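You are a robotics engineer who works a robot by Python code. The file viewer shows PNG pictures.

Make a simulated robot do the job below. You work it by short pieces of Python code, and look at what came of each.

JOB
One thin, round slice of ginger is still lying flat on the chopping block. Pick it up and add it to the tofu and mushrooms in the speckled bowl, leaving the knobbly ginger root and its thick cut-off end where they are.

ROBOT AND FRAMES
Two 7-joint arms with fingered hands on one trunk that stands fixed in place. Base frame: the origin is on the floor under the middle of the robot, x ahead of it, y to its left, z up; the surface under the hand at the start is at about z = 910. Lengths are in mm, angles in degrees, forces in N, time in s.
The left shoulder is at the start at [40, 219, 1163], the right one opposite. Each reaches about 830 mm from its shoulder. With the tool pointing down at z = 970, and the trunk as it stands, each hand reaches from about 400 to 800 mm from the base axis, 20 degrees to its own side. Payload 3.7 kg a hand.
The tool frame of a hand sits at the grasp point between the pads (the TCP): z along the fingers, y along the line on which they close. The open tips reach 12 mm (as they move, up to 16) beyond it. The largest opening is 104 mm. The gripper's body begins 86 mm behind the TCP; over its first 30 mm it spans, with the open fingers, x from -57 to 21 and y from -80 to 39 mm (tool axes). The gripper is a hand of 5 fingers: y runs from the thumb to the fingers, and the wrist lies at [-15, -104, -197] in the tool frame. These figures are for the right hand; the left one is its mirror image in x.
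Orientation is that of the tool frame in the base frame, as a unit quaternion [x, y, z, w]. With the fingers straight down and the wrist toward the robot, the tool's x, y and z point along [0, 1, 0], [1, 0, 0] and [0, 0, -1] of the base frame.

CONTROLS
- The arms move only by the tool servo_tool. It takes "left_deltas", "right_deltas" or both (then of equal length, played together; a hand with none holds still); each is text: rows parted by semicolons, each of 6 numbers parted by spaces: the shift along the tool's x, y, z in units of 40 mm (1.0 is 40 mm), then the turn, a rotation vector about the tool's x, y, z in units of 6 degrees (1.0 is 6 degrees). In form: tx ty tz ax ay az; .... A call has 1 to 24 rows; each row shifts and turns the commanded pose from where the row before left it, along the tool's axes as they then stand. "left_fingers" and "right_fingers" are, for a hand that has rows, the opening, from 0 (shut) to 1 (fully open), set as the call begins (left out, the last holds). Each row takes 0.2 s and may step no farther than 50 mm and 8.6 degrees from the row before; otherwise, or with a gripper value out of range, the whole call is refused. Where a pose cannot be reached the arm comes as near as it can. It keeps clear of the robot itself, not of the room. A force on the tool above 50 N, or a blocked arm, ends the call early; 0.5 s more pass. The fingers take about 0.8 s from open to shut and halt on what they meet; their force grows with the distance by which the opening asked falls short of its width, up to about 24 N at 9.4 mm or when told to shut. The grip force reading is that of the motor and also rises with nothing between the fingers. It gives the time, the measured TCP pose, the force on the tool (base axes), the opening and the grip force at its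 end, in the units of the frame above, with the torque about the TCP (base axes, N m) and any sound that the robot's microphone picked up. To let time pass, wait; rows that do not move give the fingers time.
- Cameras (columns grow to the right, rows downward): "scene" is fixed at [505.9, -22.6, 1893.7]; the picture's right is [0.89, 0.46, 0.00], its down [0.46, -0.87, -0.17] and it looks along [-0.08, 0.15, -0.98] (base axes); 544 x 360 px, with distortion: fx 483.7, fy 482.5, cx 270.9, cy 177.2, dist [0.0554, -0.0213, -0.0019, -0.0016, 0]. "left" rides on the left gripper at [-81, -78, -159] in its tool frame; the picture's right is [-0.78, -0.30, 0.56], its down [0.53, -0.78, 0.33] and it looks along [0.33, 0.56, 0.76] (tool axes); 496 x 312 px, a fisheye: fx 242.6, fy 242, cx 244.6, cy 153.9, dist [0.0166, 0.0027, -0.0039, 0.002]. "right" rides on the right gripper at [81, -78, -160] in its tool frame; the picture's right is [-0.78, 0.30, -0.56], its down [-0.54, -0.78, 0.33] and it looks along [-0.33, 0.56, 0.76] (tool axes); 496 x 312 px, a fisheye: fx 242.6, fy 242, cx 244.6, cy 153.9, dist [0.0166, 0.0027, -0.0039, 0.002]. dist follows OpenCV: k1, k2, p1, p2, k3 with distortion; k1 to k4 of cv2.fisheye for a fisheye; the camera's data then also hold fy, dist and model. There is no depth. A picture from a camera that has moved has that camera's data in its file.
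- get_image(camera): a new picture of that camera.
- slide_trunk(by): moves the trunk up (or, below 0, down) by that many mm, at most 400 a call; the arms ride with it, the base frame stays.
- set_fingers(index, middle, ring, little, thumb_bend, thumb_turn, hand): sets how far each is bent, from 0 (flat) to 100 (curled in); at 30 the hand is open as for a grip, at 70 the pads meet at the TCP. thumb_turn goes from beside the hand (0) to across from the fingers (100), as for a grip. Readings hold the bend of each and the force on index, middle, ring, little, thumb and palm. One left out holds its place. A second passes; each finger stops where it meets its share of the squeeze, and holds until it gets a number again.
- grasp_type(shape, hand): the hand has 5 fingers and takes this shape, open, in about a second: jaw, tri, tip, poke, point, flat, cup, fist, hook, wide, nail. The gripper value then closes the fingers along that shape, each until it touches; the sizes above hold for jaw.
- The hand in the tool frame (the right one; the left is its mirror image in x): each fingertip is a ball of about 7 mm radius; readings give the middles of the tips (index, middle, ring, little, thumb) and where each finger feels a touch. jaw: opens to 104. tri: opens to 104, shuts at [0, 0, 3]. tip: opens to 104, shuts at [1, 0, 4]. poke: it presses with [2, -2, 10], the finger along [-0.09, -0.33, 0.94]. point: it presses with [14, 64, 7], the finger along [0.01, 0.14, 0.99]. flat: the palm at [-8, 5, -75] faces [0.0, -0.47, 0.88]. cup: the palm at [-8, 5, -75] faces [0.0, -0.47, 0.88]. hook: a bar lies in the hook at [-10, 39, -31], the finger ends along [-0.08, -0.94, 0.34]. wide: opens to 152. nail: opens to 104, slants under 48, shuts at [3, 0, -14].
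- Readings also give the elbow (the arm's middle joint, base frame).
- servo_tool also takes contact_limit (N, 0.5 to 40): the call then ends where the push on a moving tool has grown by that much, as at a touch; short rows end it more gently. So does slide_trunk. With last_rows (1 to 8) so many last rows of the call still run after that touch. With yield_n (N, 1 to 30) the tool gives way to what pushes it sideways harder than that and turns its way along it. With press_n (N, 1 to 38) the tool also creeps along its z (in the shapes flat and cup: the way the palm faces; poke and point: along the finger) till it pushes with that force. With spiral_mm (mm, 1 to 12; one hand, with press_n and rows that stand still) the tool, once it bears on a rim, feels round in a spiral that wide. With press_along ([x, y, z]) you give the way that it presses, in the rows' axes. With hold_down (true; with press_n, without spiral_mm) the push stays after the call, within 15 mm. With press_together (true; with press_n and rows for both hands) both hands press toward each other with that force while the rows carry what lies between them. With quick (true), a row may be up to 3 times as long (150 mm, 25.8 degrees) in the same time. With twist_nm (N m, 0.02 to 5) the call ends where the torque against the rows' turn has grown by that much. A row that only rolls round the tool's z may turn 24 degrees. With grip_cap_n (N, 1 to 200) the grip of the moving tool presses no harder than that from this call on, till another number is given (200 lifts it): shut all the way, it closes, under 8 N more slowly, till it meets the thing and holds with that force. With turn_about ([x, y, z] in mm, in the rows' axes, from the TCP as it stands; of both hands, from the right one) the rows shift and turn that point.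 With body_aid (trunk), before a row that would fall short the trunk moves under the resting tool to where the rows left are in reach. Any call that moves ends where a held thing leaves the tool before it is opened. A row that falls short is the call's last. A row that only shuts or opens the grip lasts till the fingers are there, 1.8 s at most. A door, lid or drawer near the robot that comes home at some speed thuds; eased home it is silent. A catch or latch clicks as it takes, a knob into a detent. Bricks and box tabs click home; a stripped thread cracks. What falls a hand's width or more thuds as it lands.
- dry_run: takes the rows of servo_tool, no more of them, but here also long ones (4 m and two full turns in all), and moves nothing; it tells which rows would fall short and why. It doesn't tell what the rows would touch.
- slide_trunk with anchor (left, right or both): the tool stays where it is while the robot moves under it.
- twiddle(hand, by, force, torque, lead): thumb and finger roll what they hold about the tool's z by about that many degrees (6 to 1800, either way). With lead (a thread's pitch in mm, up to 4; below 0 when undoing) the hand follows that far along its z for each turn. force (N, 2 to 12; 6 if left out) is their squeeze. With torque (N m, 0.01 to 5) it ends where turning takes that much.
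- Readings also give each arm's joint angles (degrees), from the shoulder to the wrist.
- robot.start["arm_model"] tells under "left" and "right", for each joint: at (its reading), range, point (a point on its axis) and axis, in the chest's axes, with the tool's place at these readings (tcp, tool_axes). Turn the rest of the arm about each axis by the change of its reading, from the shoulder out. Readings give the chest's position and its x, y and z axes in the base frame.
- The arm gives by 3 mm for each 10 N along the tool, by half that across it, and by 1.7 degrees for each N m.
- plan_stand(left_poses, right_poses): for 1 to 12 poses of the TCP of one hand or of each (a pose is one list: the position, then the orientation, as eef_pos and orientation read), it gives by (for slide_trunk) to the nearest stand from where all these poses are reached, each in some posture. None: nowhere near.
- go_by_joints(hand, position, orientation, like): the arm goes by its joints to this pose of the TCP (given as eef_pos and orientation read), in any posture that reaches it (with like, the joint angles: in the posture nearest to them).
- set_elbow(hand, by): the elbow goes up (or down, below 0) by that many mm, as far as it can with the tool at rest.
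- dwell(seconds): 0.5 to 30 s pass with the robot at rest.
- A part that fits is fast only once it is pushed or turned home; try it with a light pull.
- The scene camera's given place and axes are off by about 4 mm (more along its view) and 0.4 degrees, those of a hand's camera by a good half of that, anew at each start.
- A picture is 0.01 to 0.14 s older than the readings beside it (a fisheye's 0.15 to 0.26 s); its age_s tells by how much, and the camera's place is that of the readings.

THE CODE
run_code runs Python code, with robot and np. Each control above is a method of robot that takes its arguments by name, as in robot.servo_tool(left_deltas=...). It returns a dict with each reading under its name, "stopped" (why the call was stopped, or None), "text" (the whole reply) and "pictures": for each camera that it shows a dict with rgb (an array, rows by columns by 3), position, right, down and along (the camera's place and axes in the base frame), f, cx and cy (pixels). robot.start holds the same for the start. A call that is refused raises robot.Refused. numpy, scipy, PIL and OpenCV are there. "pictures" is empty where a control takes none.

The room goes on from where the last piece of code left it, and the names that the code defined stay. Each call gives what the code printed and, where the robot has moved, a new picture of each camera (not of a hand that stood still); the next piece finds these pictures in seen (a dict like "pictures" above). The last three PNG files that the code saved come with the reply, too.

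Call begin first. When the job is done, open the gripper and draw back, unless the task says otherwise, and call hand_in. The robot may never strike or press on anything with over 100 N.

Request:
begin()

```text
The code runs in /workdir/runs/start0.
clock: 0.0
left_eef_pos: [445.9, 246.8, 1307.0]
left_orientation: [0.707, 0.707, -0.001, 0.0]
left_contact_force: [-0.1, 0.1, 0.4]
left_torque: [0.01, -0.01, 0.0]
left_opening: 103.2
left_finger_force: 0.1
left_shape: jaw
left_bend: [30.0, 30.0, 30.0, 30.0, 30.0, 97.0]
left_finger forces: [0.0, 0.0, 0.0, 0.1, 0.1, 0.0]
left_fingertips: [[-6.3, 57.8, 3.3], [11.6, 59.2, 3.9], [28.0, 59.5, -0.2], [42.9, 56.4, -19.2], [0.2, -59.0, 2.5]]
left_joint angles: [123.0, 46.2, -66.5, 90.8, 87.4, -110.6, 43.7]
left_elbow: [229.1, 435.6, 1295.6]
right_eef_pos: [340.5, -120.6, 1297.1]
right_orientation: [0.708, 0.706, 0.001, 0.0]
right_contact_force: [-0.2, 0.5, -0.4]
right_torque: [-0.02, -0.02, 0.01]
right_opening: 103.7
right_finger_force: 0.0
right_shape: jaw
right_bend: [30.0, 30.0, 30.0, 30.0, 30.0, 97.0]
right_finger forces: [0.1, 0.0, 0.0, 0.0, 0.0, 0.0]
right_fingertips: [[6.4, 58.1, 3.0], [-10.7, 58.4, 4.3], [-28.6, 59.5, 0.0], [-43.3, 56.8, -18.9], [-0.1, -59.2, 2.7]]
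right_joint angles: [134.1, 36.6, -70.0, 107.5, -76.6, 111.0, -105.5]
right_elbow: [227.1, -392.9, 1354.3]
trunk travel left (down, up): [-400.0, 71.0]
chest position: [2.0, 0.7, 1161.3]
chest axes: [[1.0, -0.0002, -0.0015], [0.0002, 1.0, -0.0005], [0.0015, 0.0005, 1.0]]
at 0 s; pictures: scene, right, left
```

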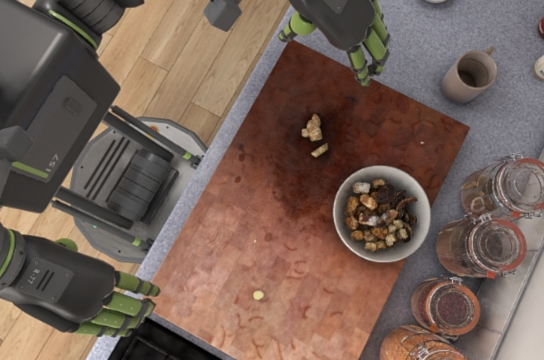

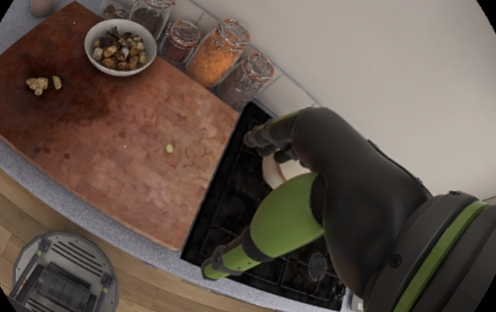

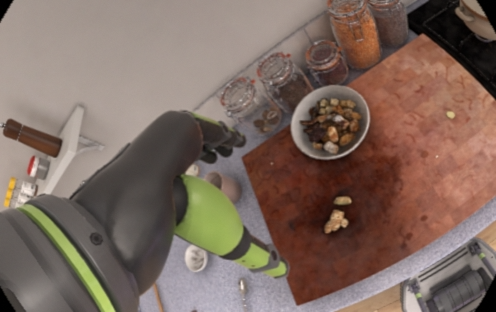

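```python
import cv2, numpy as np
from PIL import Image
from scipy.spatial.transform import Rotation as R
S=robot.start
print(S.keys())
for k,p in S['pictures'].items():
    print(k,{a:b for a,b in p.items() if a!='rgb'})
def save(p,name,box=None,s=3):
    im=Image.fromarray(np.array(p['rgb'],dtype=np.uint8))
    if box: im=im.crop(box)
    im=im.resize((im.width*s,im.height*s),Image.BICUBIC); im.save(name)
for k,p in S['pictures'].items(): save(p,k+'0.png')
print(S['arm_model'])
```

```text
dict_keys(['stopped', 'text', 'clock', 'left_eef_pos', 'left_orientation', 'left_contact_force', 'left_torque', 'left_opening', 'left_finger_force', 'left_shape', 'left_bend', 'left_finger forces', 'left_fingertips', 'left_joint angles', 'left_elbow', 'right_eef_pos', 'right_orientation', 'right_contact_force', 'right_torque', 'right_opening', 'right_finger_force', 'right_shape', 'right_bend', 'right_finger forces', 'right_fingertips', 'right_joint angles', 'right_elbow', 'trunk travel left (down, up)', 'chest position', 'chest axes', 'pictures', 'arm_model'])
scene {'position': array([ 505.9,  -22.6, 1893.7]), 'right': array([0.8854, 0.4648, 0.    ]), 'down': array([ 0.4577, -0.872 , -0.1737]), 'along': array([-0.0807,  0.1538, -0.9848]), 'f': 483.7, 'cx': 270.9, 'cy': 177.2, 'fy': 482.5, 'dist': array([ 0.0554, -0.0213, -0.0019, -0.0016,  0.    ]), 'model': 'radial', 'age_s': 0.027}
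right {'position': array([ 261.6,  -39.8, 1457.6]), 'right': array([ 0.2943, -0.7772,  0.5563]), 'down': array([-0.7773, -0.5332, -0.3338]), 'along': array([ 0.556 , -0.3342, -0.761 ]), 'f': 242.6, 'cx': 244.6, 'cy': 153.9, 'fy': 242.0, 'dist': array([ 0.0166,  0.0027, -0.0039,  0.002 ]), 'model': 'fisheye', 'age_s': 0.239}
left {'position': array([ 366.7,  165.3, 1466.9]), 'right': array([-0.2961, -0.7776, -0.5547]), 'down': array([-0.7779,  0.5333, -0.3323]), 'along': array([ 0.5543,  0.3331, -0.7628]), 'f': 242.6, 'cx': 244.6, 'cy': 153.9, 'fy': 242.0, 'dist': array([ 0.0166,  0.0027, -0.0039,  0.002 ]), 'model': 'fisheye', 'age_s': 0.179}
{'left': {'at': [123.02, 46.15, -66.5, 90.8, 87.39, -110.6, 43.7], 'range': [[-66.0, 170.0], [-23.0, 147.0], [-147.0, 147.0], [2.0, 144.0], [-164.0, 164.0], [-115.0, 115.0], [-172.0, 172.0]], 'point': [[38.2, 150.1, 0.7], [38.2, 218.6, 0.8], [93.4, 287.2, 36.8], [229.0, 434.6, 134.8], [271.4, 388.3, 207.2], [336.8, 259.8, 344.5], [369.9, 259.7, 300.6]], 'axis': [[0.0, -1.0, -0.0005], [-0.5463, -0.0004, 0.8376], [-0.5803, -0.721, -0.3788], [0.7418, -0.2759, -0.6112], [-0.3281, 0.6456, -0.6896], [-0.5505, -0.7239, -0.4159], [-0.6032, 0.0005, 0.7976]], 'slides': [False, False, False, False, False, False, False], 'tcp': [441.6, 244.6, 147.4], 'tool_axes': [[-0.0007, 1.0, -0.0012], [1.0, 0.0008, 0.0017], [0.0017, -0.0012, -1.0]]}, 'right': {'at': [134.07, 36.58, -69.97, 107.47, -76.64, 111.04, -105.5], 'range': [[-66.0, 170.0], [-23.0, 147.0], [-147.0, 147.0], [2.0, 144.0], [-164.0, 164.0], [-115.0, 115.0], [-172.0, 172.0]], 'point': [[38.2, -151.2, 0.6], [38.2, -219.7, 0.5], [93.0, -276.4, 53.7], [224.2, -393.8, 190.6], [234.6, -316.4, 246.2], [231.1, -137.6, 333.6], [264.3, -137.5, 289.8]], 'axis': [[0.0, -1.0, -0.0005], [0.6966, 0.0003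, -0.7174], [0.5761, -0.5963, 0.5591], [-0.801, -0.2753, 0.5317], [-0.0174, 0.8983, 0.439], [-0.7674, 0.2695, -0.5818], [0.6045, 0.0014, -0.7966]], 'slides': [False, False, False, False, False, False, False], 'tcp': [336.2, -122.2, 136.8], 'tool_axes': [[0.001, 1.0, 0.0026], [1.0, -0.001, 0.0033], [0.0033, 0.0026, -1.0]]}}
at 0 s; pictures: scene0.png, right0.png, left0.png
```

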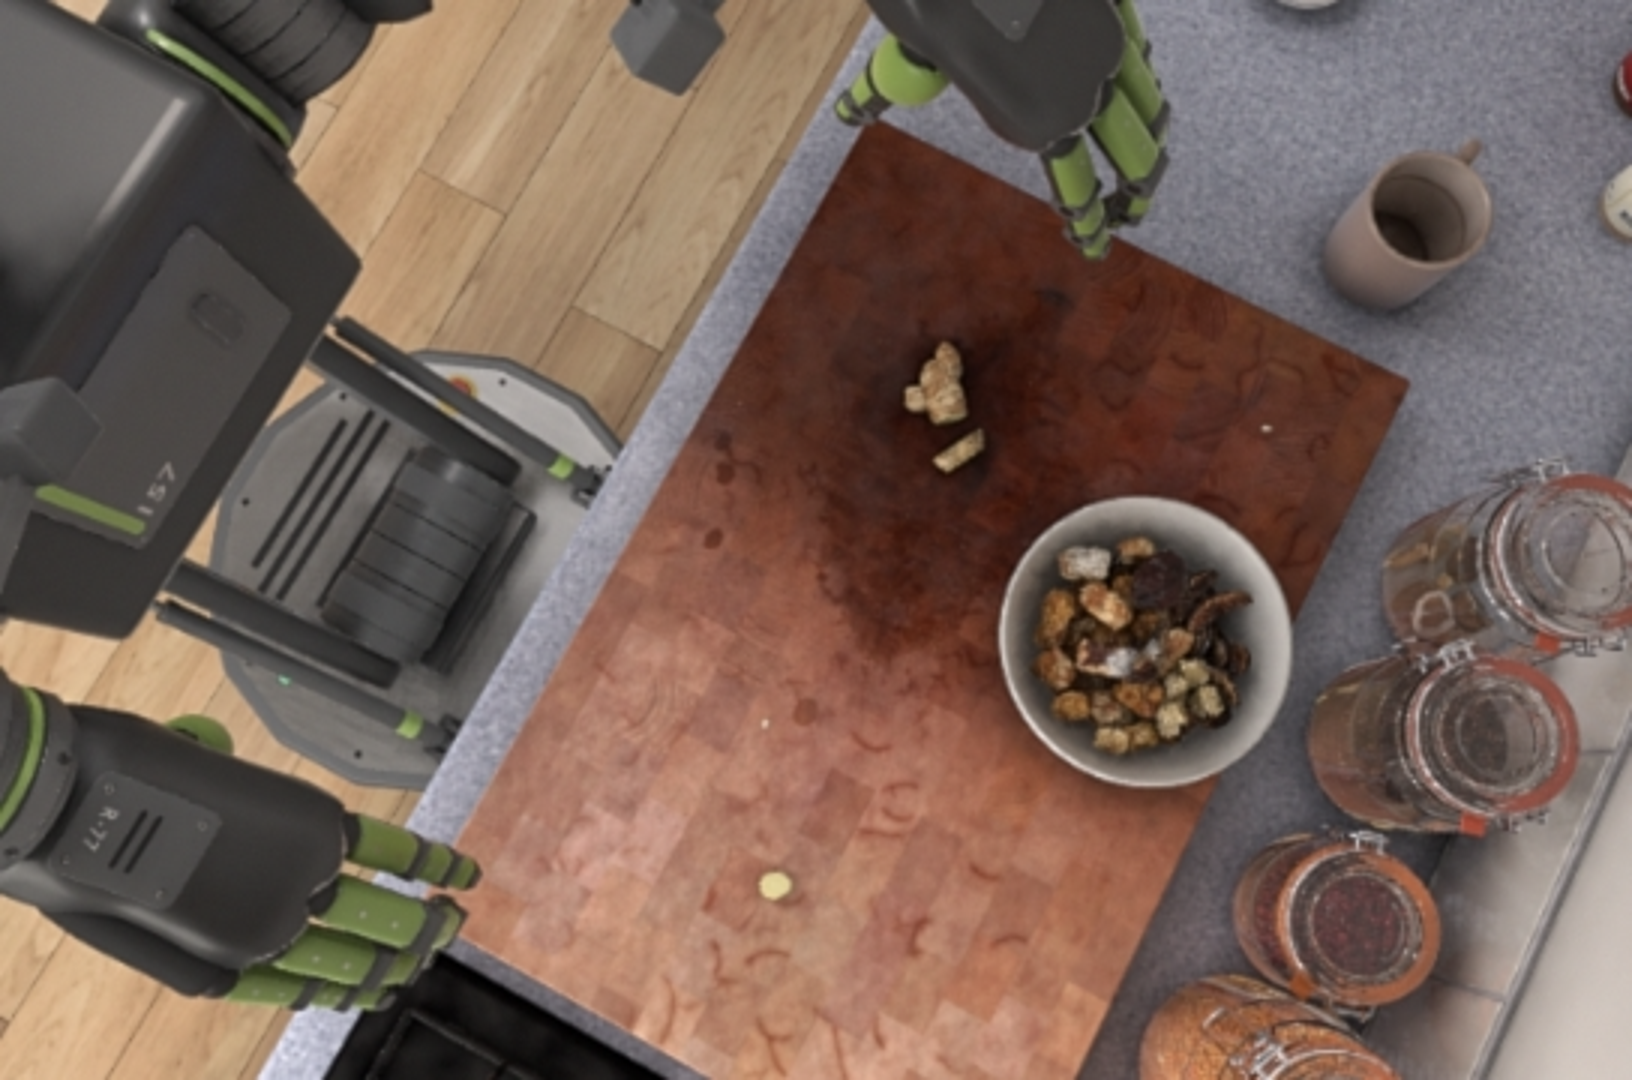

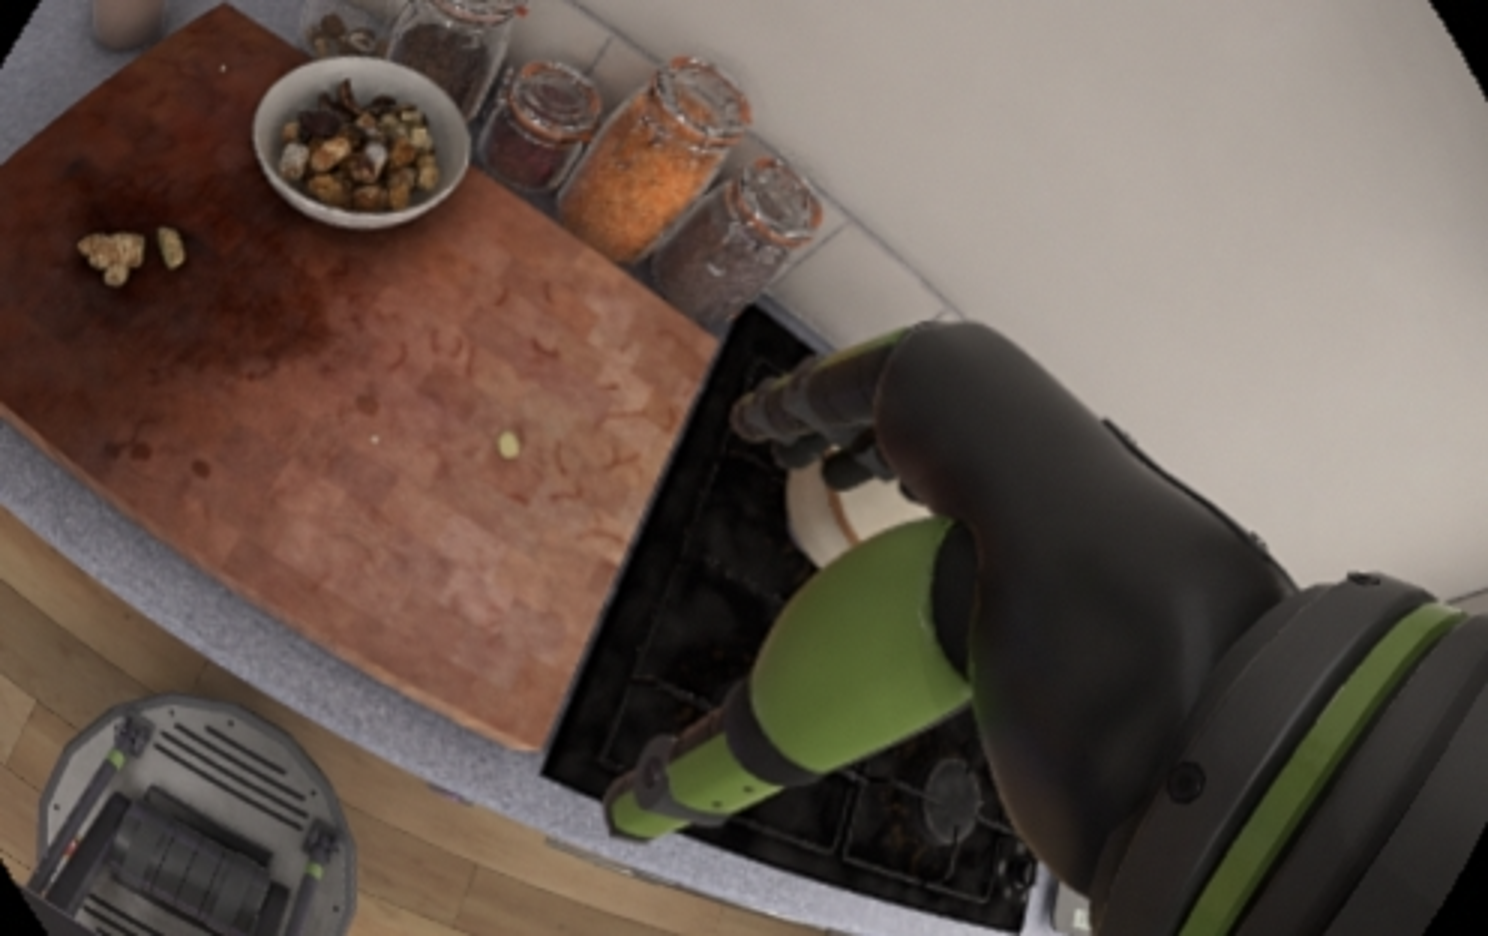

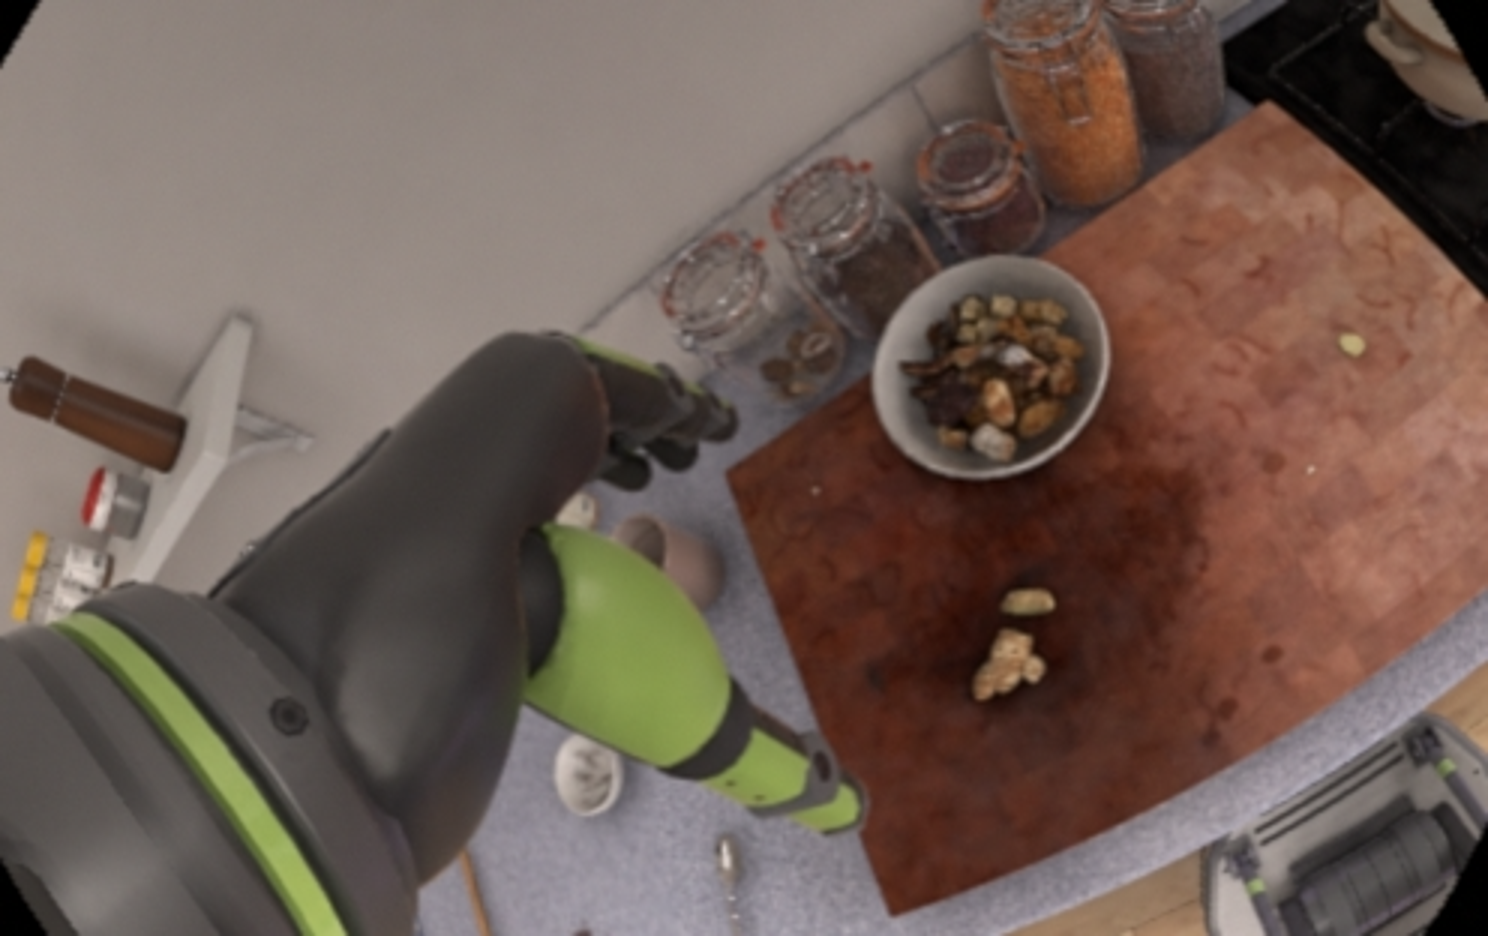

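```python
def K(p): return np.array([[p['f'],0,p['cx']],[0,p['fy'],p['cy']],[0,0,1.]])
def ray(p,uv):
    a=np.array([[uv]],float)
    if p['model']=='fisheye': n=cv2.fisheye.undistortPoints(a,K(p),np.array(p['dist'],float))[0,0]
    else: n=cv2.undistortPoints(a,K(p),np.array(p['dist'],float))[0,0]
    d=n[0]*np.array(p['right'])+n[1]*np.array(p['down'])+np.array(p['along'])
    return np.array(p['position'],float),d/np.linalg.norm(d)
def proj(p,X):
    M=np.array([p['right'],p['down'],p['along']]); x=(np.atleast_2d(X)-p['position'])@M.T
    if p['model']=='fisheye': u=cv2.fisheye.projectPoints(x[None].astype(float),np.zeros(3),np.zeros(3),K(p),np.array(p['dist'],float))[0]
    else: u=cv2.projectPoints(x.astype(float),np.zeros(3),np.zeros(3),K(p),np.array(p['dist'],float))[0]
    return u.reshape(-1,2)
def tri(obs):
    A=np.zeros((3,3));b=np.zeros(3);rs=[ray(p,uv) for p,uv in obs]
    for o,d in rs:
        M=np.eye(3)-np.outer(d,d);A+=M;b+=M@o
    X=np.linalg.solve(A,b)
    return X.round(1),[round(float(np.linalg.norm(np.cross(X-o,d))),1) for o,d in rs]
def onz(p,uv,z):
    o,d=ray(p,uv); return o+d*(z-o[2])/d[2]
P=S['pictures']
def q(x,y,s=3): return ((x+.5)/s-.5,(y+.5)/s-.5)
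print('slice',tri([(P['scene'],q(774,885)),(P['right'],q(508,445)),(P['left'],q(1351,344))]))
print('crumb',tri([(P['scene'],q(765,722)),(P['right'],q(375,439)),(P['left'],q(1310,469))]))
print('crumb2',tri([(P['scene'],q(1266,428)),(P['right'],q(222,68)),(P['left'],q(815,490))]))
print('corner',tri([(P['scene'],q(1410,383)),(P['right'],q(226,3)),(P['left'],q(726,471))]))
print('end',tri([(P['scene'],q(959,451)),(P['right'],q(171,247)),(P['left'],q(1028,601))]))
print('bowl',tri([(P['scene'],q(1146,641)),(P['right'],q(361,140)),(P['left'],q(992,366))]))
print('white tofu',tri([(P['scene'],q(1083,562)),(P['right'],q(293,160)),(P['left'],q(993,441))]))
print('white mush',tri([(P['scene'],q(1120,660)),(P['right'],q(375,156)),(P['left'],q(1015,355))]))
```

```text
slice (array([512.5, -81.2, 972.8]), [4.9, 4.5, 1.2])
crumb (array([459.6,   3.3, 973.8]), [3.8, 4.2, 1.3])
crumb2 (array([655.4, 323.1, 975.1]), [5.6, 6.6, 1.0])
corner (array([725.9, 394.4, 970.6]), [5.1, 6.0, 1.3])
end (array([487.2, 214. , 983.8]), [4.3, 5.0, 1.0])
bowl (array([ 640.2,  153. , 1013.9]), [5.0, 6.3, 2.5])
white tofu (array([ 586.4,  179.2, 1016.5]), [4.9, 5.4, 0.9])
white mush (array([ 632.3,  134.2, 1018. ]), [3.8, 5.0, 1.3])
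at 0 s; pictures: none, as the robot has not moved
```

```python
last=dict(S)
def show(r,h='right'):
    global last
    last.update({k:v for k,v in r.items()})
    print('stopped',r.get('stopped'),'t',r.get('clock'))
    for k in ['eef_pos','orientation','contact_force','torque','opening','finger_force','bend','finger forces','fingertips','joint angles']:
        print(' ',k,r.get(h+'_'+k))
def rows_to(pos,Rt=None,h='right',step=30,astep=6,frm=None):
    p0=np.array(last[h+'_eef_pos'],float);R0=R.from_quat(last[h+'_orientation'])
    if frm: p0,R0=frm
    if Rt is None: Rt=R0
    d=np.array(pos,float)-p0; rv=(R0.inv()*Rt).as_rotvec()
    n=max(1,int(np.ceil(np.linalg.norm(d)/step)),int(np.ceil(np.degrees(np.linalg.norm(rv))/astep)))
    rows=[];Rc=R0
    for i in range(n):
        t=Rc.inv().apply(d/n)/40; a=np.degrees(rv/n)/6
        rows.append(' '.join('%.5f'%v for v in list(t)+list(a)))
        Rc=Rc*R.from_rotvec(rv/n)
    return rows
def move(pos,Rt=None,h='right',step=30,astep=6,hold=0,quiet=False,**kw):
    rows=rows_to(pos,Rt,h,step,astep)+['0 0 0 0 0 0']*hold
    assert len(rows)<=24,len(rows)
    r=robot.servo_tool(**{h+'_deltas':';'.join(rows)},**kw)
    if quiet: last.update(r)
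    else: show(r,h)
    return r
RD=R.from_matrix(np.array([[0,1,0],[1,0,0],[0,0,-1.]]).T)
r=robot.grasp_type(shape='nail',hand='right'); show(r)
print(robot.dry_run(right_deltas=';'.join(rows_to([512,-81,1060],RD)))['text'])
r=move([512,-81,1060],RD,right_fingers=0.35)
print(r['text'])
```

```text
stopped None t 0.9
  eef_pos [340.6, -120.4, 1297.1]
  orientation [0.708, 0.706, 0.001, 0.0]
  contact_force [0.2, -0.3, 0.2]
  torque [0.01, -0.03, 0.02]
  opening 103.4
  finger_force 0.1
  bend [31.0, 90.0, 92.0, 92.0, 30.0, 97.0]
  finger forces [0.1, 0.1, 0.0, 0.0, 0.0, 0.1]
  fingertips [[1.3, 57.8, 3.4], [-9.1, -4.3, -42.1], [-25.1, -8.1, -50.3], [-36.4, -9.2, -55.6], [-0.1, -59.2, 2.7]]
  joint angles [134.1, 36.5, -70.0, 107.4, -76.6, 111.1, -105.5]
every row is in reach
right fingertips at the last pose, as now bent (base frame): [[568.0, -81.0, 1059.0], [506.0, -91.0, 1104.0], [502.0, -107.0, 1113.0], [501.0, -118.0, 1117.0], [451.0, -82.0, 1060.0]]
stopped None t 4.0
  eef_pos [509.2, -80.8, 1061.6]
  orientation [0.708, 0.706, 0.001, 0.0]
  contact_force [-0.2, 0.3, -0.3]
  torque [0.01, 0.0, -0.02]
  opening 37.5
  finger_force 0.0
  bend [66.0, 93.0, 95.0, 96.0, 45.0, 100.0]
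  finger forces [0.0, 0.1, 0.0, 0.1, 0.0, 0.1]
  fingertips [[1.4, 26.2, -14.2], [-8.8, -4.1, -46.9], [-24.4, -7.9, -54.4], [-37.0, -7.8, -61.2], [1.5, -26.2, -14.7]]
  joint angles [109.7, 32.5, -95.8, 107.1, -108.7, 80.1, -102.9]
clock: 4.0
left_eef_pos: [446.3, 247.1, 1306.9]
left_orientation: [0.707, 0.707, -0.002, 0.0]
left_contact_force: [0.3, -0.7, -0.5]
left_torque: [-0.01, 0.02, -0.01]
left_opening: 103.2
left_finger_force: 0.0
left_shape: jaw
left_bend: [30.0, 30.0, 30.0, 30.0, 30.0, 97.0]
left_finger forces: [0.0, 0.0, 0.0, 0.1, 0.1, 0.0]
left_fingertips: [[-6.3, 57.8, 3.3], [11.6, 59.2, 3.9], [28.0, 59.5, -0.2], [42.9, 56.4, -19.2], [0.2, -59.0, 2.5]]
left_joint angles: [123.0, 46.2, -66.5, 90.8, 87.5, -110.7, 43.8]
left_elbow: [229.1, 435.6, 1295.6]
right_eef_pos: [509.2, -80.8, 1061.6]
right_orientation: [0.708, 0.706, 0.001, 0.0]
right_contact_force: [-0.2, 0.3, -0.3]
right_torque: [0.01, 0.0, -0.02]
right_opening: 37.5
right_finger_force: 0.0
right_shape: nail
right_bend: [66.0, 93.0, 95.0, 96.0, 45.0, 100.0]
right_finger forces: [0.0, 0.1, 0.0, 0.1, 0.0, 0.1]
right_fingertips: [[1.4, 26.2, -14.2], [-8.8, -4.1, -46.9], [-24.4, -7.9, -54.4], [-37.0, -7.8, -61.2], [1.5, -26.2, -14.7]]
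right_joint angles: [109.7, 32.5, -95.8, 107.1, -108.7, 80.1, -102.9]
right_elbow: [301.8, -373.1, 1253.3]
right joints allow a turn about the tool's z of: [130.0, -50.0]
trunk travel left (down, up): [-400.0, 71.0]
chest position: [2.3, 0.6, 1163.3]
chest axes: [[1.0, 0.0, -0.0023], [0.0, 1.0, -0.0007], [0.0023, 0.0007, 1.0]]
at 4 s; pictures: scene, right
```

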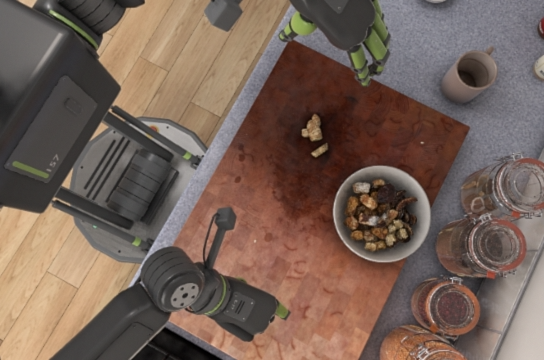

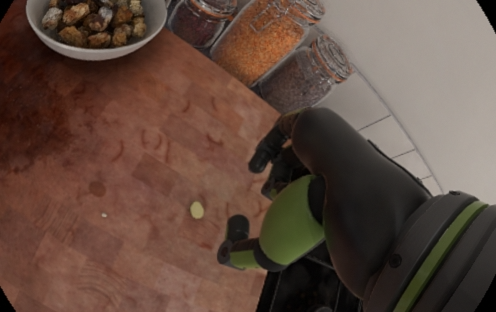

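```python
views=[seen['right']]
save(seen['right'],'r1.png')
def blob(p,uv,rad=14):
    im=np.array(p['rgb']).astype(float)
    x0,y0=int(uv[0]),int(uv[1])
    sub=im[y0-rad:y0+rad+1,x0-rad:x0+rad+1]
    up=cv2.resize(sub,None,fx=8,fy=8,interpolation=cv2.INTER_CUBIC)
    g=up[...,1]
    bg=np.median(g); fg=np.percentile(g,98)
    m=(g>(bg+fg)/2).astype(np.uint8)
    n,l,st,c=cv2.connectedComponentsWithStats(m)
    i=1+np.argmin(np.linalg.norm(c[1:]-np.array(g.shape[::-1])/2,axis=1)-st[1:,4]**.5)
    cs=max(cv2.findContours((l==i).astype(np.uint8),cv2.RETR_EXTERNAL,cv2.CHAIN_APPROX_NONE)[0],key=len)[:,0]
    f=lambda a:(np.array(a)+.5)/8-.5+[x0-rad,y0-rad]
    return f(c[i]),f(cs)
c1,cs1=blob(seen['right'],(197,210),18)
c0,cs0=blob(P['right'],q(508,445),10)
cl,_=blob(P['left'],q(1351,344),10)
cS,csS=blob(P['scene'],q(774,885),12)
print(c1,c0,cl,cS)
print(tri([(seen['right'],c1),(P['right'],c0)]))
print(tri([(seen['right'],c1),(P['right'],c0),(P['left'],cl),(P['scene'],cS)]))
for z in (965,970,975):
    pts=np.array([onz(seen['right'],u,z) for u in cs1[::4]])
    print(z,onz(seen['right'],c1,z),pts.min(0),pts.max(0),np.ptp(pts,axis=0))
r=move([510,-80,1010],RD,hold=2)
```

```text
[196.70354323 209.86233873] [169.12991922 147.95127382] [450.35397774 114.13509893] [257.79274892 294.71639009]
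(array([508.5, -76.5, 980.6]), [0.4, 0.4])
(array([512.4, -81. , 972.7]), [1.7, 4.2, 1.4, 5.0])
965 [513.94005021 -81.79667131 965.        ] [504.901938   -90.63431274 965.        ] [523.3721944 -73.598079  965.       ] [18.4702564  17.03623374  0.        ]
970 [512.32580244 -80.20662321 970.        ] [503.46359744 -88.87225917 970.        ] [521.57437046 -72.16759868 970.        ] [18.11077301 16.70466049  0.        ]
975 [510.71155468 -78.61657511 975.        ] [502.02525688 -87.11020559 975.        ] [519.77654651 -70.73711836 975.        ] [17.75128963 16.37308723  0.        ]
stopped None t 5.0
  eef_pos [510.7, -80.5, 1011.0]
  orientation [0.705, 0.71, 0.0, 0.001]
  contact_force [-0.1, -0.2, 0.1]
  torque [0.01, -0.03, 0.02]
  opening 37.5
  finger_force 0.0
  bend [66.0, 93.0, 95.0, 96.0, 45.0, 100.0]
  finger forces [0.1, 0.0, 0.1, 0.0, 0.0, 0.1]
  fingertips [[1.4, 26.2, -14.2], [-8.8, -4.1, -46.9], [-24.4, -7.9, -54.4], [-37.0, -7.8, -61.2], [1.5, -26.2, -14.7]]
  joint angles [104.5, 32.9, -98.9, 109.2, -115.4, 76.8, -99.6]
at 5 s; pictures: scene, right, r1.png
```

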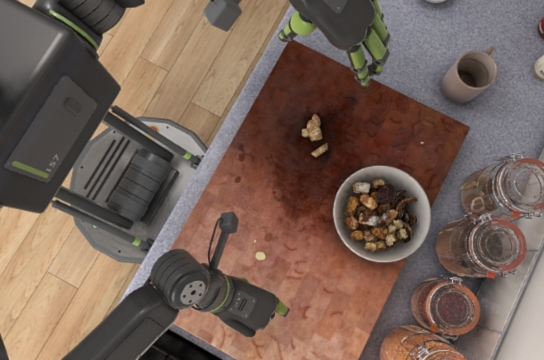

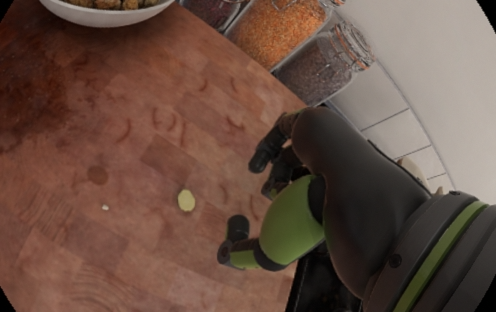

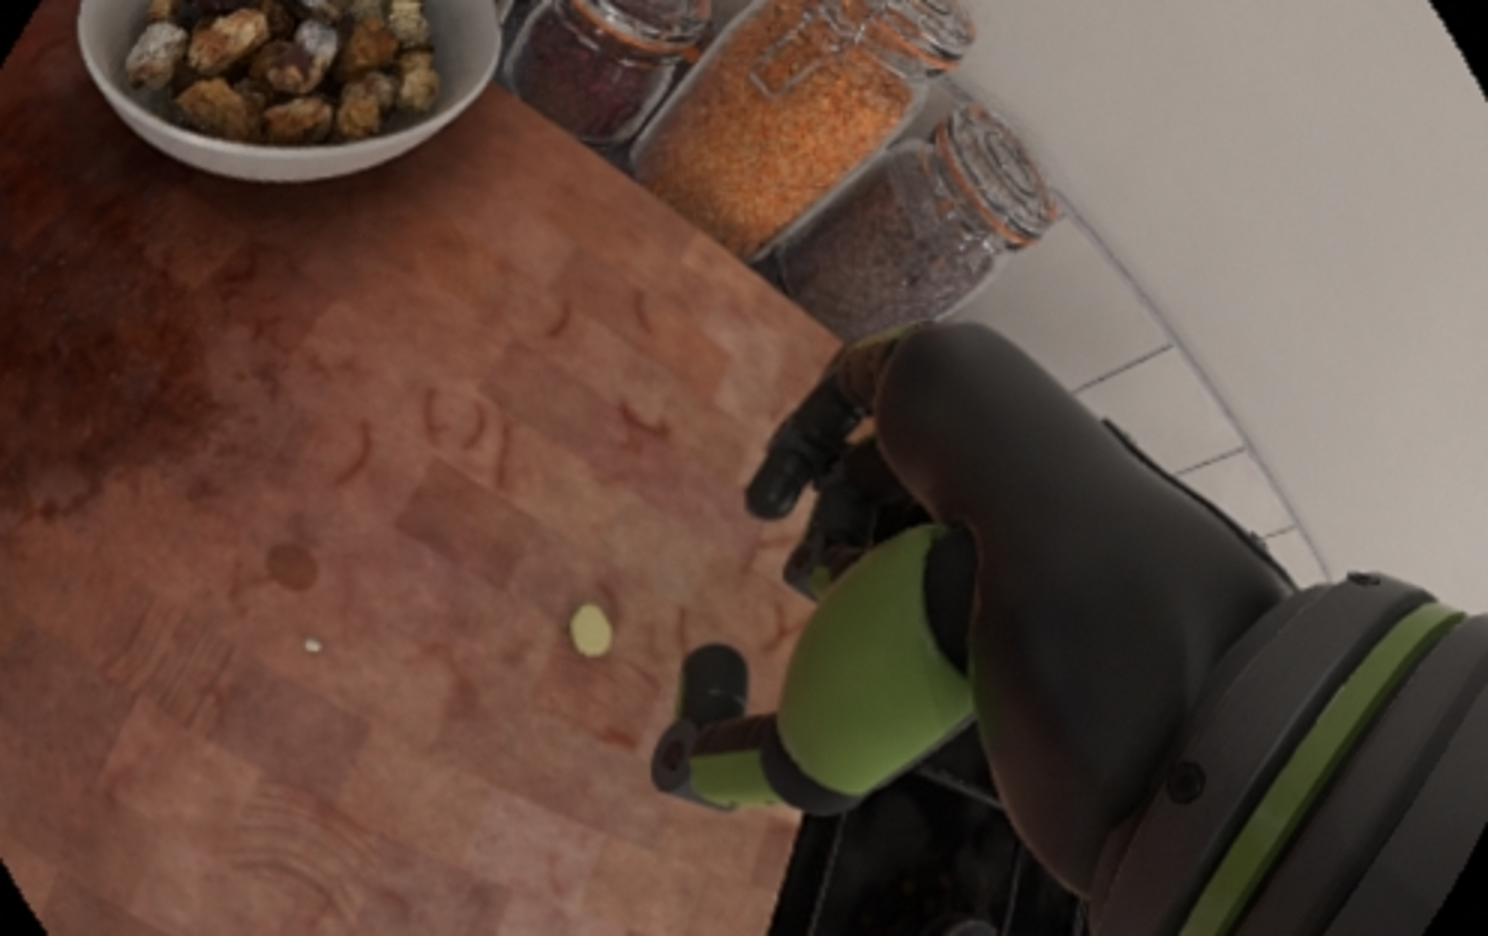

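```python
pr=seen['right'];ps=seen['scene']
save(pr,'r2.png'); save(ps,'s2.png')
c2,cs2=blob(pr,(186,200),20); cS2,_=blob(ps,(260,256),10)
print(c2,cS2,tri([(pr,c2),(ps,cS2)]))
print(onz(pr,c2,972),onz(ps,cS2,972),onz(P['scene'],cS,972))
print('crumb',onz(pr,(104.5,207.5),972),onz(views[0],q(312,645),972))
r=robot.dwell(seconds=1.0)
a=robot.get_image(camera='right')['pictures']['right']; b=robot.get_image(camera='scene')['pictures']['scene']
print(blob(a,(186,200),20)[0],blob(b,(260,256),10)[0])
```

```text
[186.02499928 200.24070628] [259.90014156 255.60345889] (array([ 479.1,  -27.8, 1043.1]), [8.1, 8.1])
[498.95067166 -52.59451643 972.        ] [481.8338037  -21.09701897 972.        ] [511.92245909 -86.04310628 972.        ]
crumb [457.85964581   4.60251244 972.        ] [457.81048262   6.01680665 972.        ]
[191.77522978 197.75151654] [260.11033873 251.93930106]
at 6 s; pictures: scene, r2.png, s2.png
```

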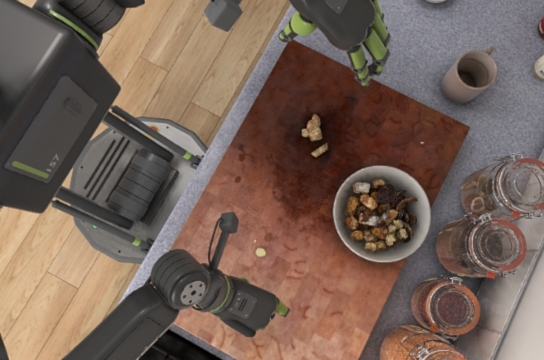

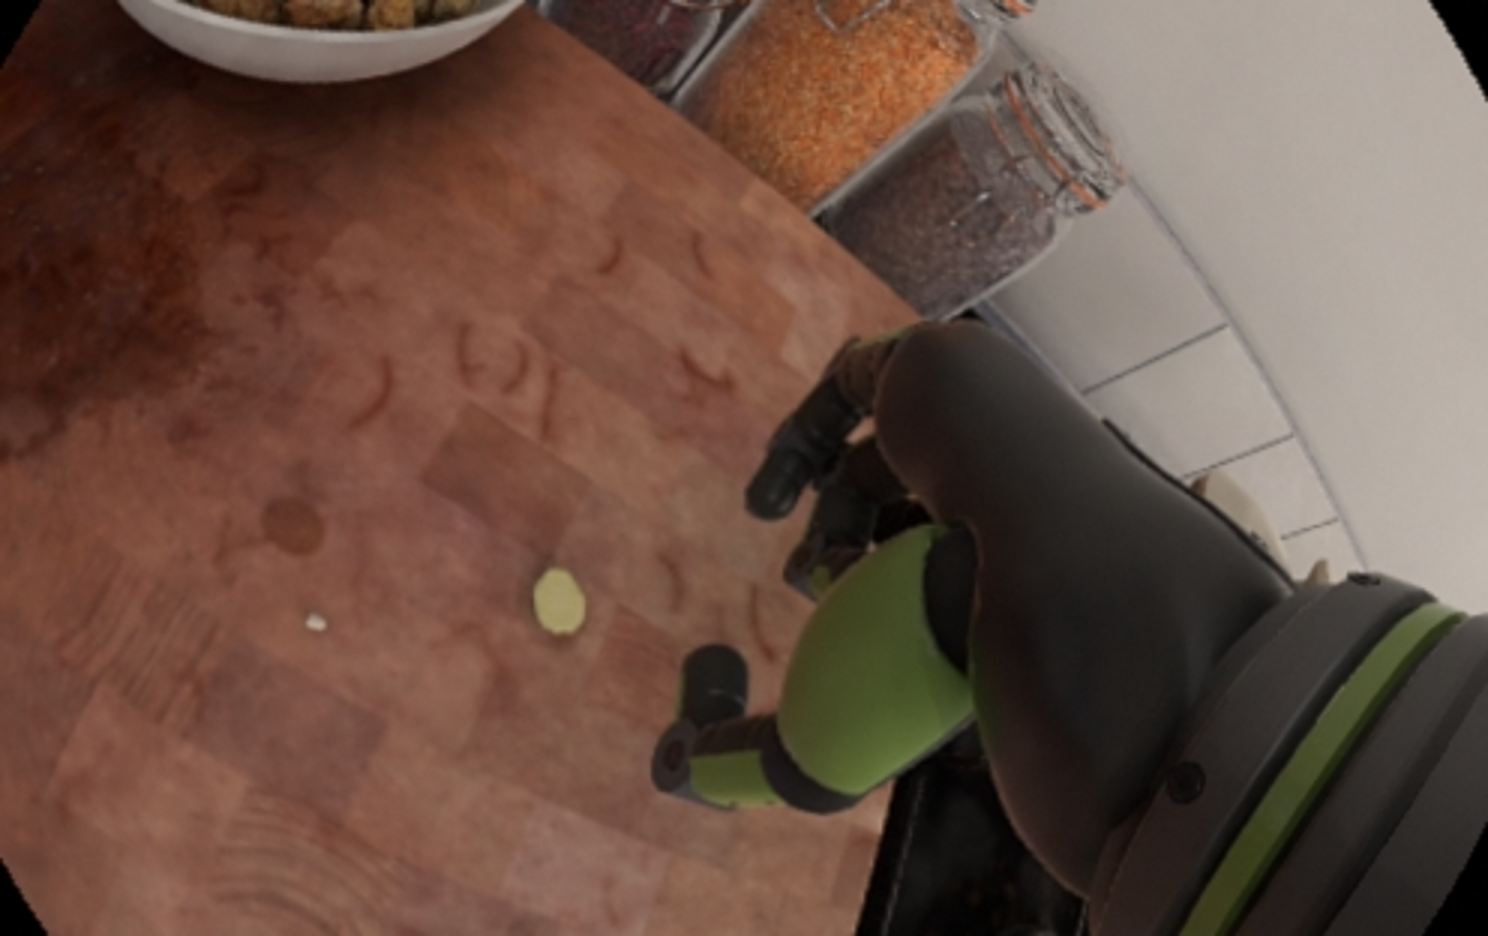

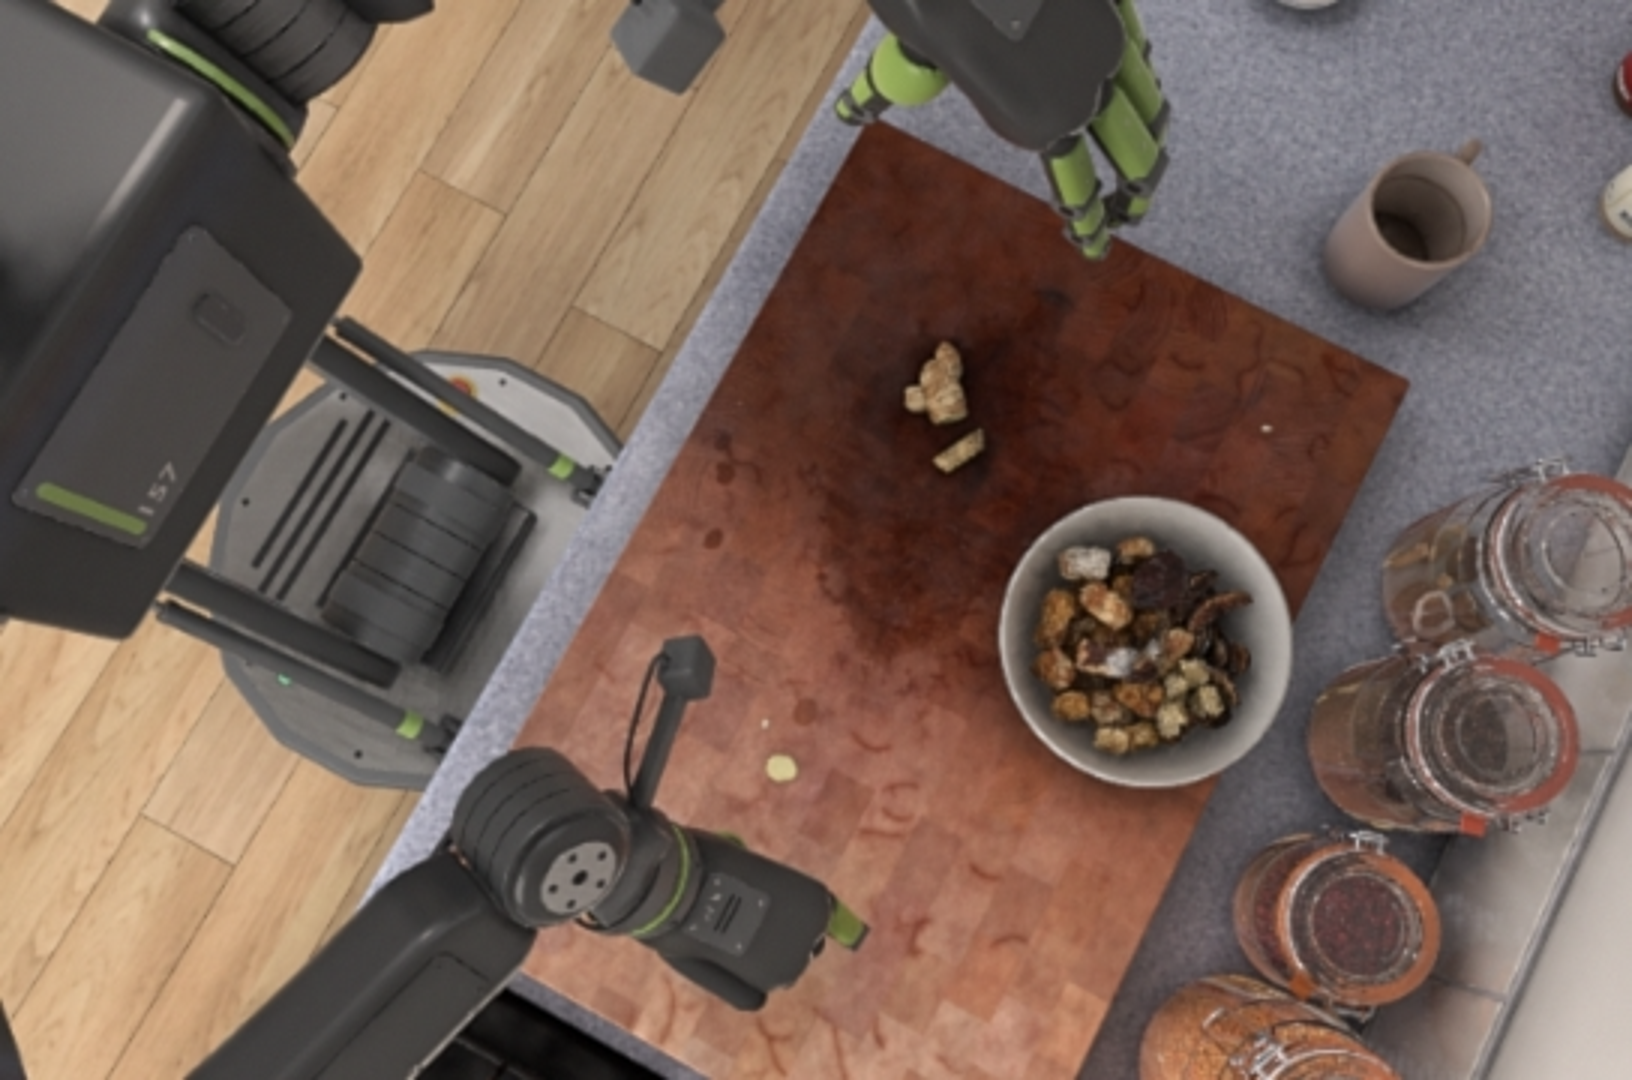

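```python
r=robot.dwell(seconds=1.5); show(r)
a=robot.get_image(camera='right')['pictures']['right']; b2=robot.get_image(camera='scene')['pictures']['scene']
print(blob(b,(260,252),9)[0],blob(b2,(260,252),9)[0])
X=onz(b2,blob(b2,(260,252),9)[0],972); print(X,proj(a,X))
save(a,'r3.png')
```

```text
stopped None t 7.6
  eef_pos [510.9, -80.6, 1011.0]
  orientation [0.705, 0.71, 0.0, 0.001]
  contact_force [-0.1, 0.3, 1.2]
  torque [-0.01, -0.01, 0.02]
  opening 37.5
  finger_force 0.1
  bend [66.0, 93.0, 95.0, 96.0, 45.0, 100.0]
  finger forces [0.0, 0.0, 0.0, 0.0, 0.0, 0.0]
  fingertips [[1.4, 26.2, -14.2], [-8.8, -4.1, -46.9], [-24.4, -7.9, -54.4], [-37.0, -7.8, -61.2], [1.5, -26.2, -14.7]]
  joint angles [104.6, 32.9, -98.9, 109.1, -115.4, 76.8, -99.7]
[260.11131133 251.9386697 ] [260.10803797 251.94370253]
[478.98882648 -14.90481398 972.        ] [[137.6681791  198.08148134]]
at 8 s; pictures: scene, r3.png
```

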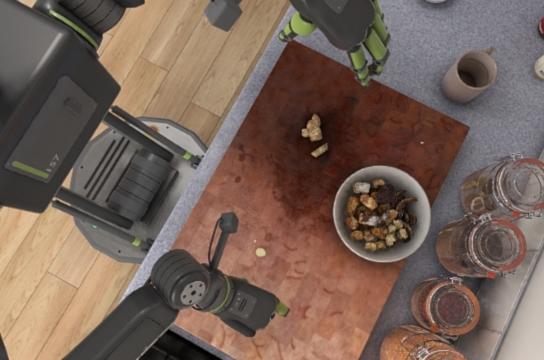

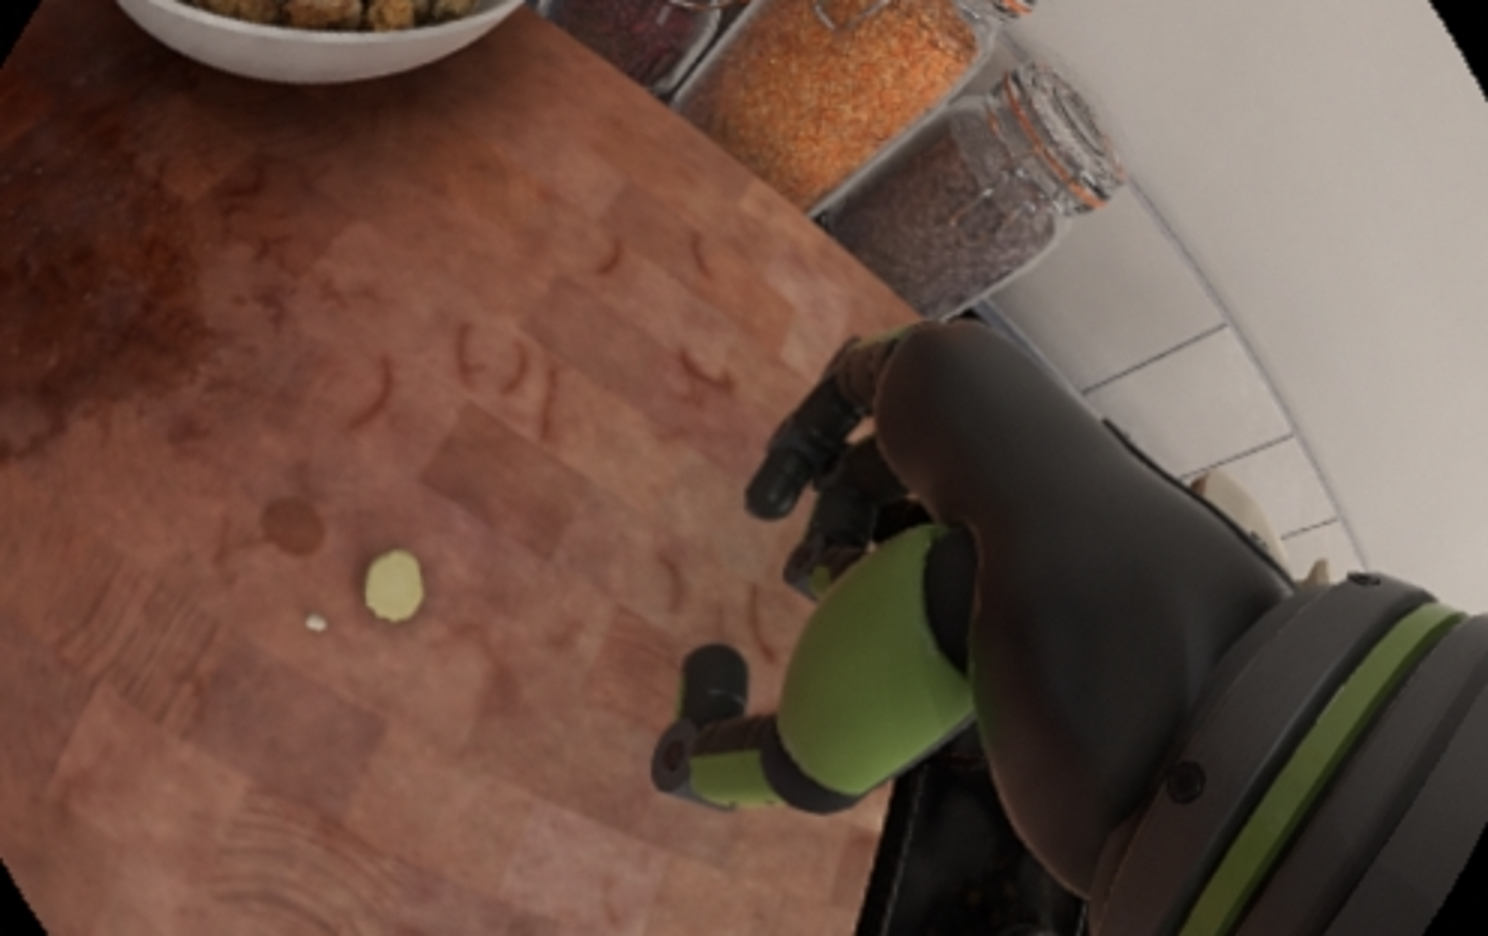

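```python
v3=a
c3,cs3=blob(v3,q(394,585),20)
X=onz(v3,c3,972);print(X)
r=move([X[0],X[1]-1.5,1010],RD,hold=3)
v4=robot.get_image(camera='right')['pictures']['right']
u=proj(v4,X)[0]; c4,cs4=blob(v4,u,20); print(u,c4)
print(tri([(v3,c3),(v4,c4)]))
for z in (968,972,976):
    pts=np.array([onz(v4,u,z) for u in cs4[::4]])
    print(z,onz(v4,c4,z),onz(v3,c3,z),np.ptp(pts,axis=0),cv2.minAreaRect(pts[:,:2].astype(np.float32)))
save(v4,'r4.png',(150,120,310,290),6)
```

```text
[478.23478171  -9.0329768  972.        ]
stopped None t 8.9
  eef_pos [476.8, -10.3, 1010.4]
  orientation [0.708, 0.706, -0.001, -0.001]
  contact_force [0.3, 0.6, 0.2]
  torque [-0.02, 0.02, 0.03]
  opening 37.5
  finger_force 0.0
  bend [66.0, 93.0, 95.0, 96.0, 45.0, 100.0]
  finger forces [0.1, 0.1, 0.0, 0.1, 0.1, 0.0]
  fingertips [[1.4, 26.2, -14.2], [-8.8, -4.1, -46.9], [-24.4, -7.9, -54.4], [-37.0, -7.8, -61.2], [1.5, -26.2, -14.7]]
  joint angles [104.6, 21.3, -97.4, 109.5, -115.1, 83.0, -88.6]
[218.47087659 203.59213689] [218.63088954 202.3788437 ]
(array([478.7,  -8.8, 972.4]), [0.6, 0.6])
968 [481.02923862 -10.36344232 968.        ] [479.18354181  -9.17282504 968.        ] [19.39759289 15.95324944  0.        ] ((481.01812744140625, -9.968696594238281), (18.696203231811523, 15.783927917480469), 40.142486572265625)
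972 [479.39645058  -8.74786693 972.        ] [478.23478171  -9.0329768  972.        ] [19.01195486 15.63608743  0.        ] ((479.38555908203125, -8.360989570617676), (18.324527740478516, 15.470108985900879), 40.14215850830078)
976 [477.76366253  -7.13229153 976.        ] [477.28602162  -8.89312855 976.        ] [18.62631683 15.31892541  0.        ] ((477.7529602050781, -6.753231048583984), (17.952842712402344, 15.156326293945312), 40.14213180541992)
at 9 s; pictures: scene, right, r4.png
```

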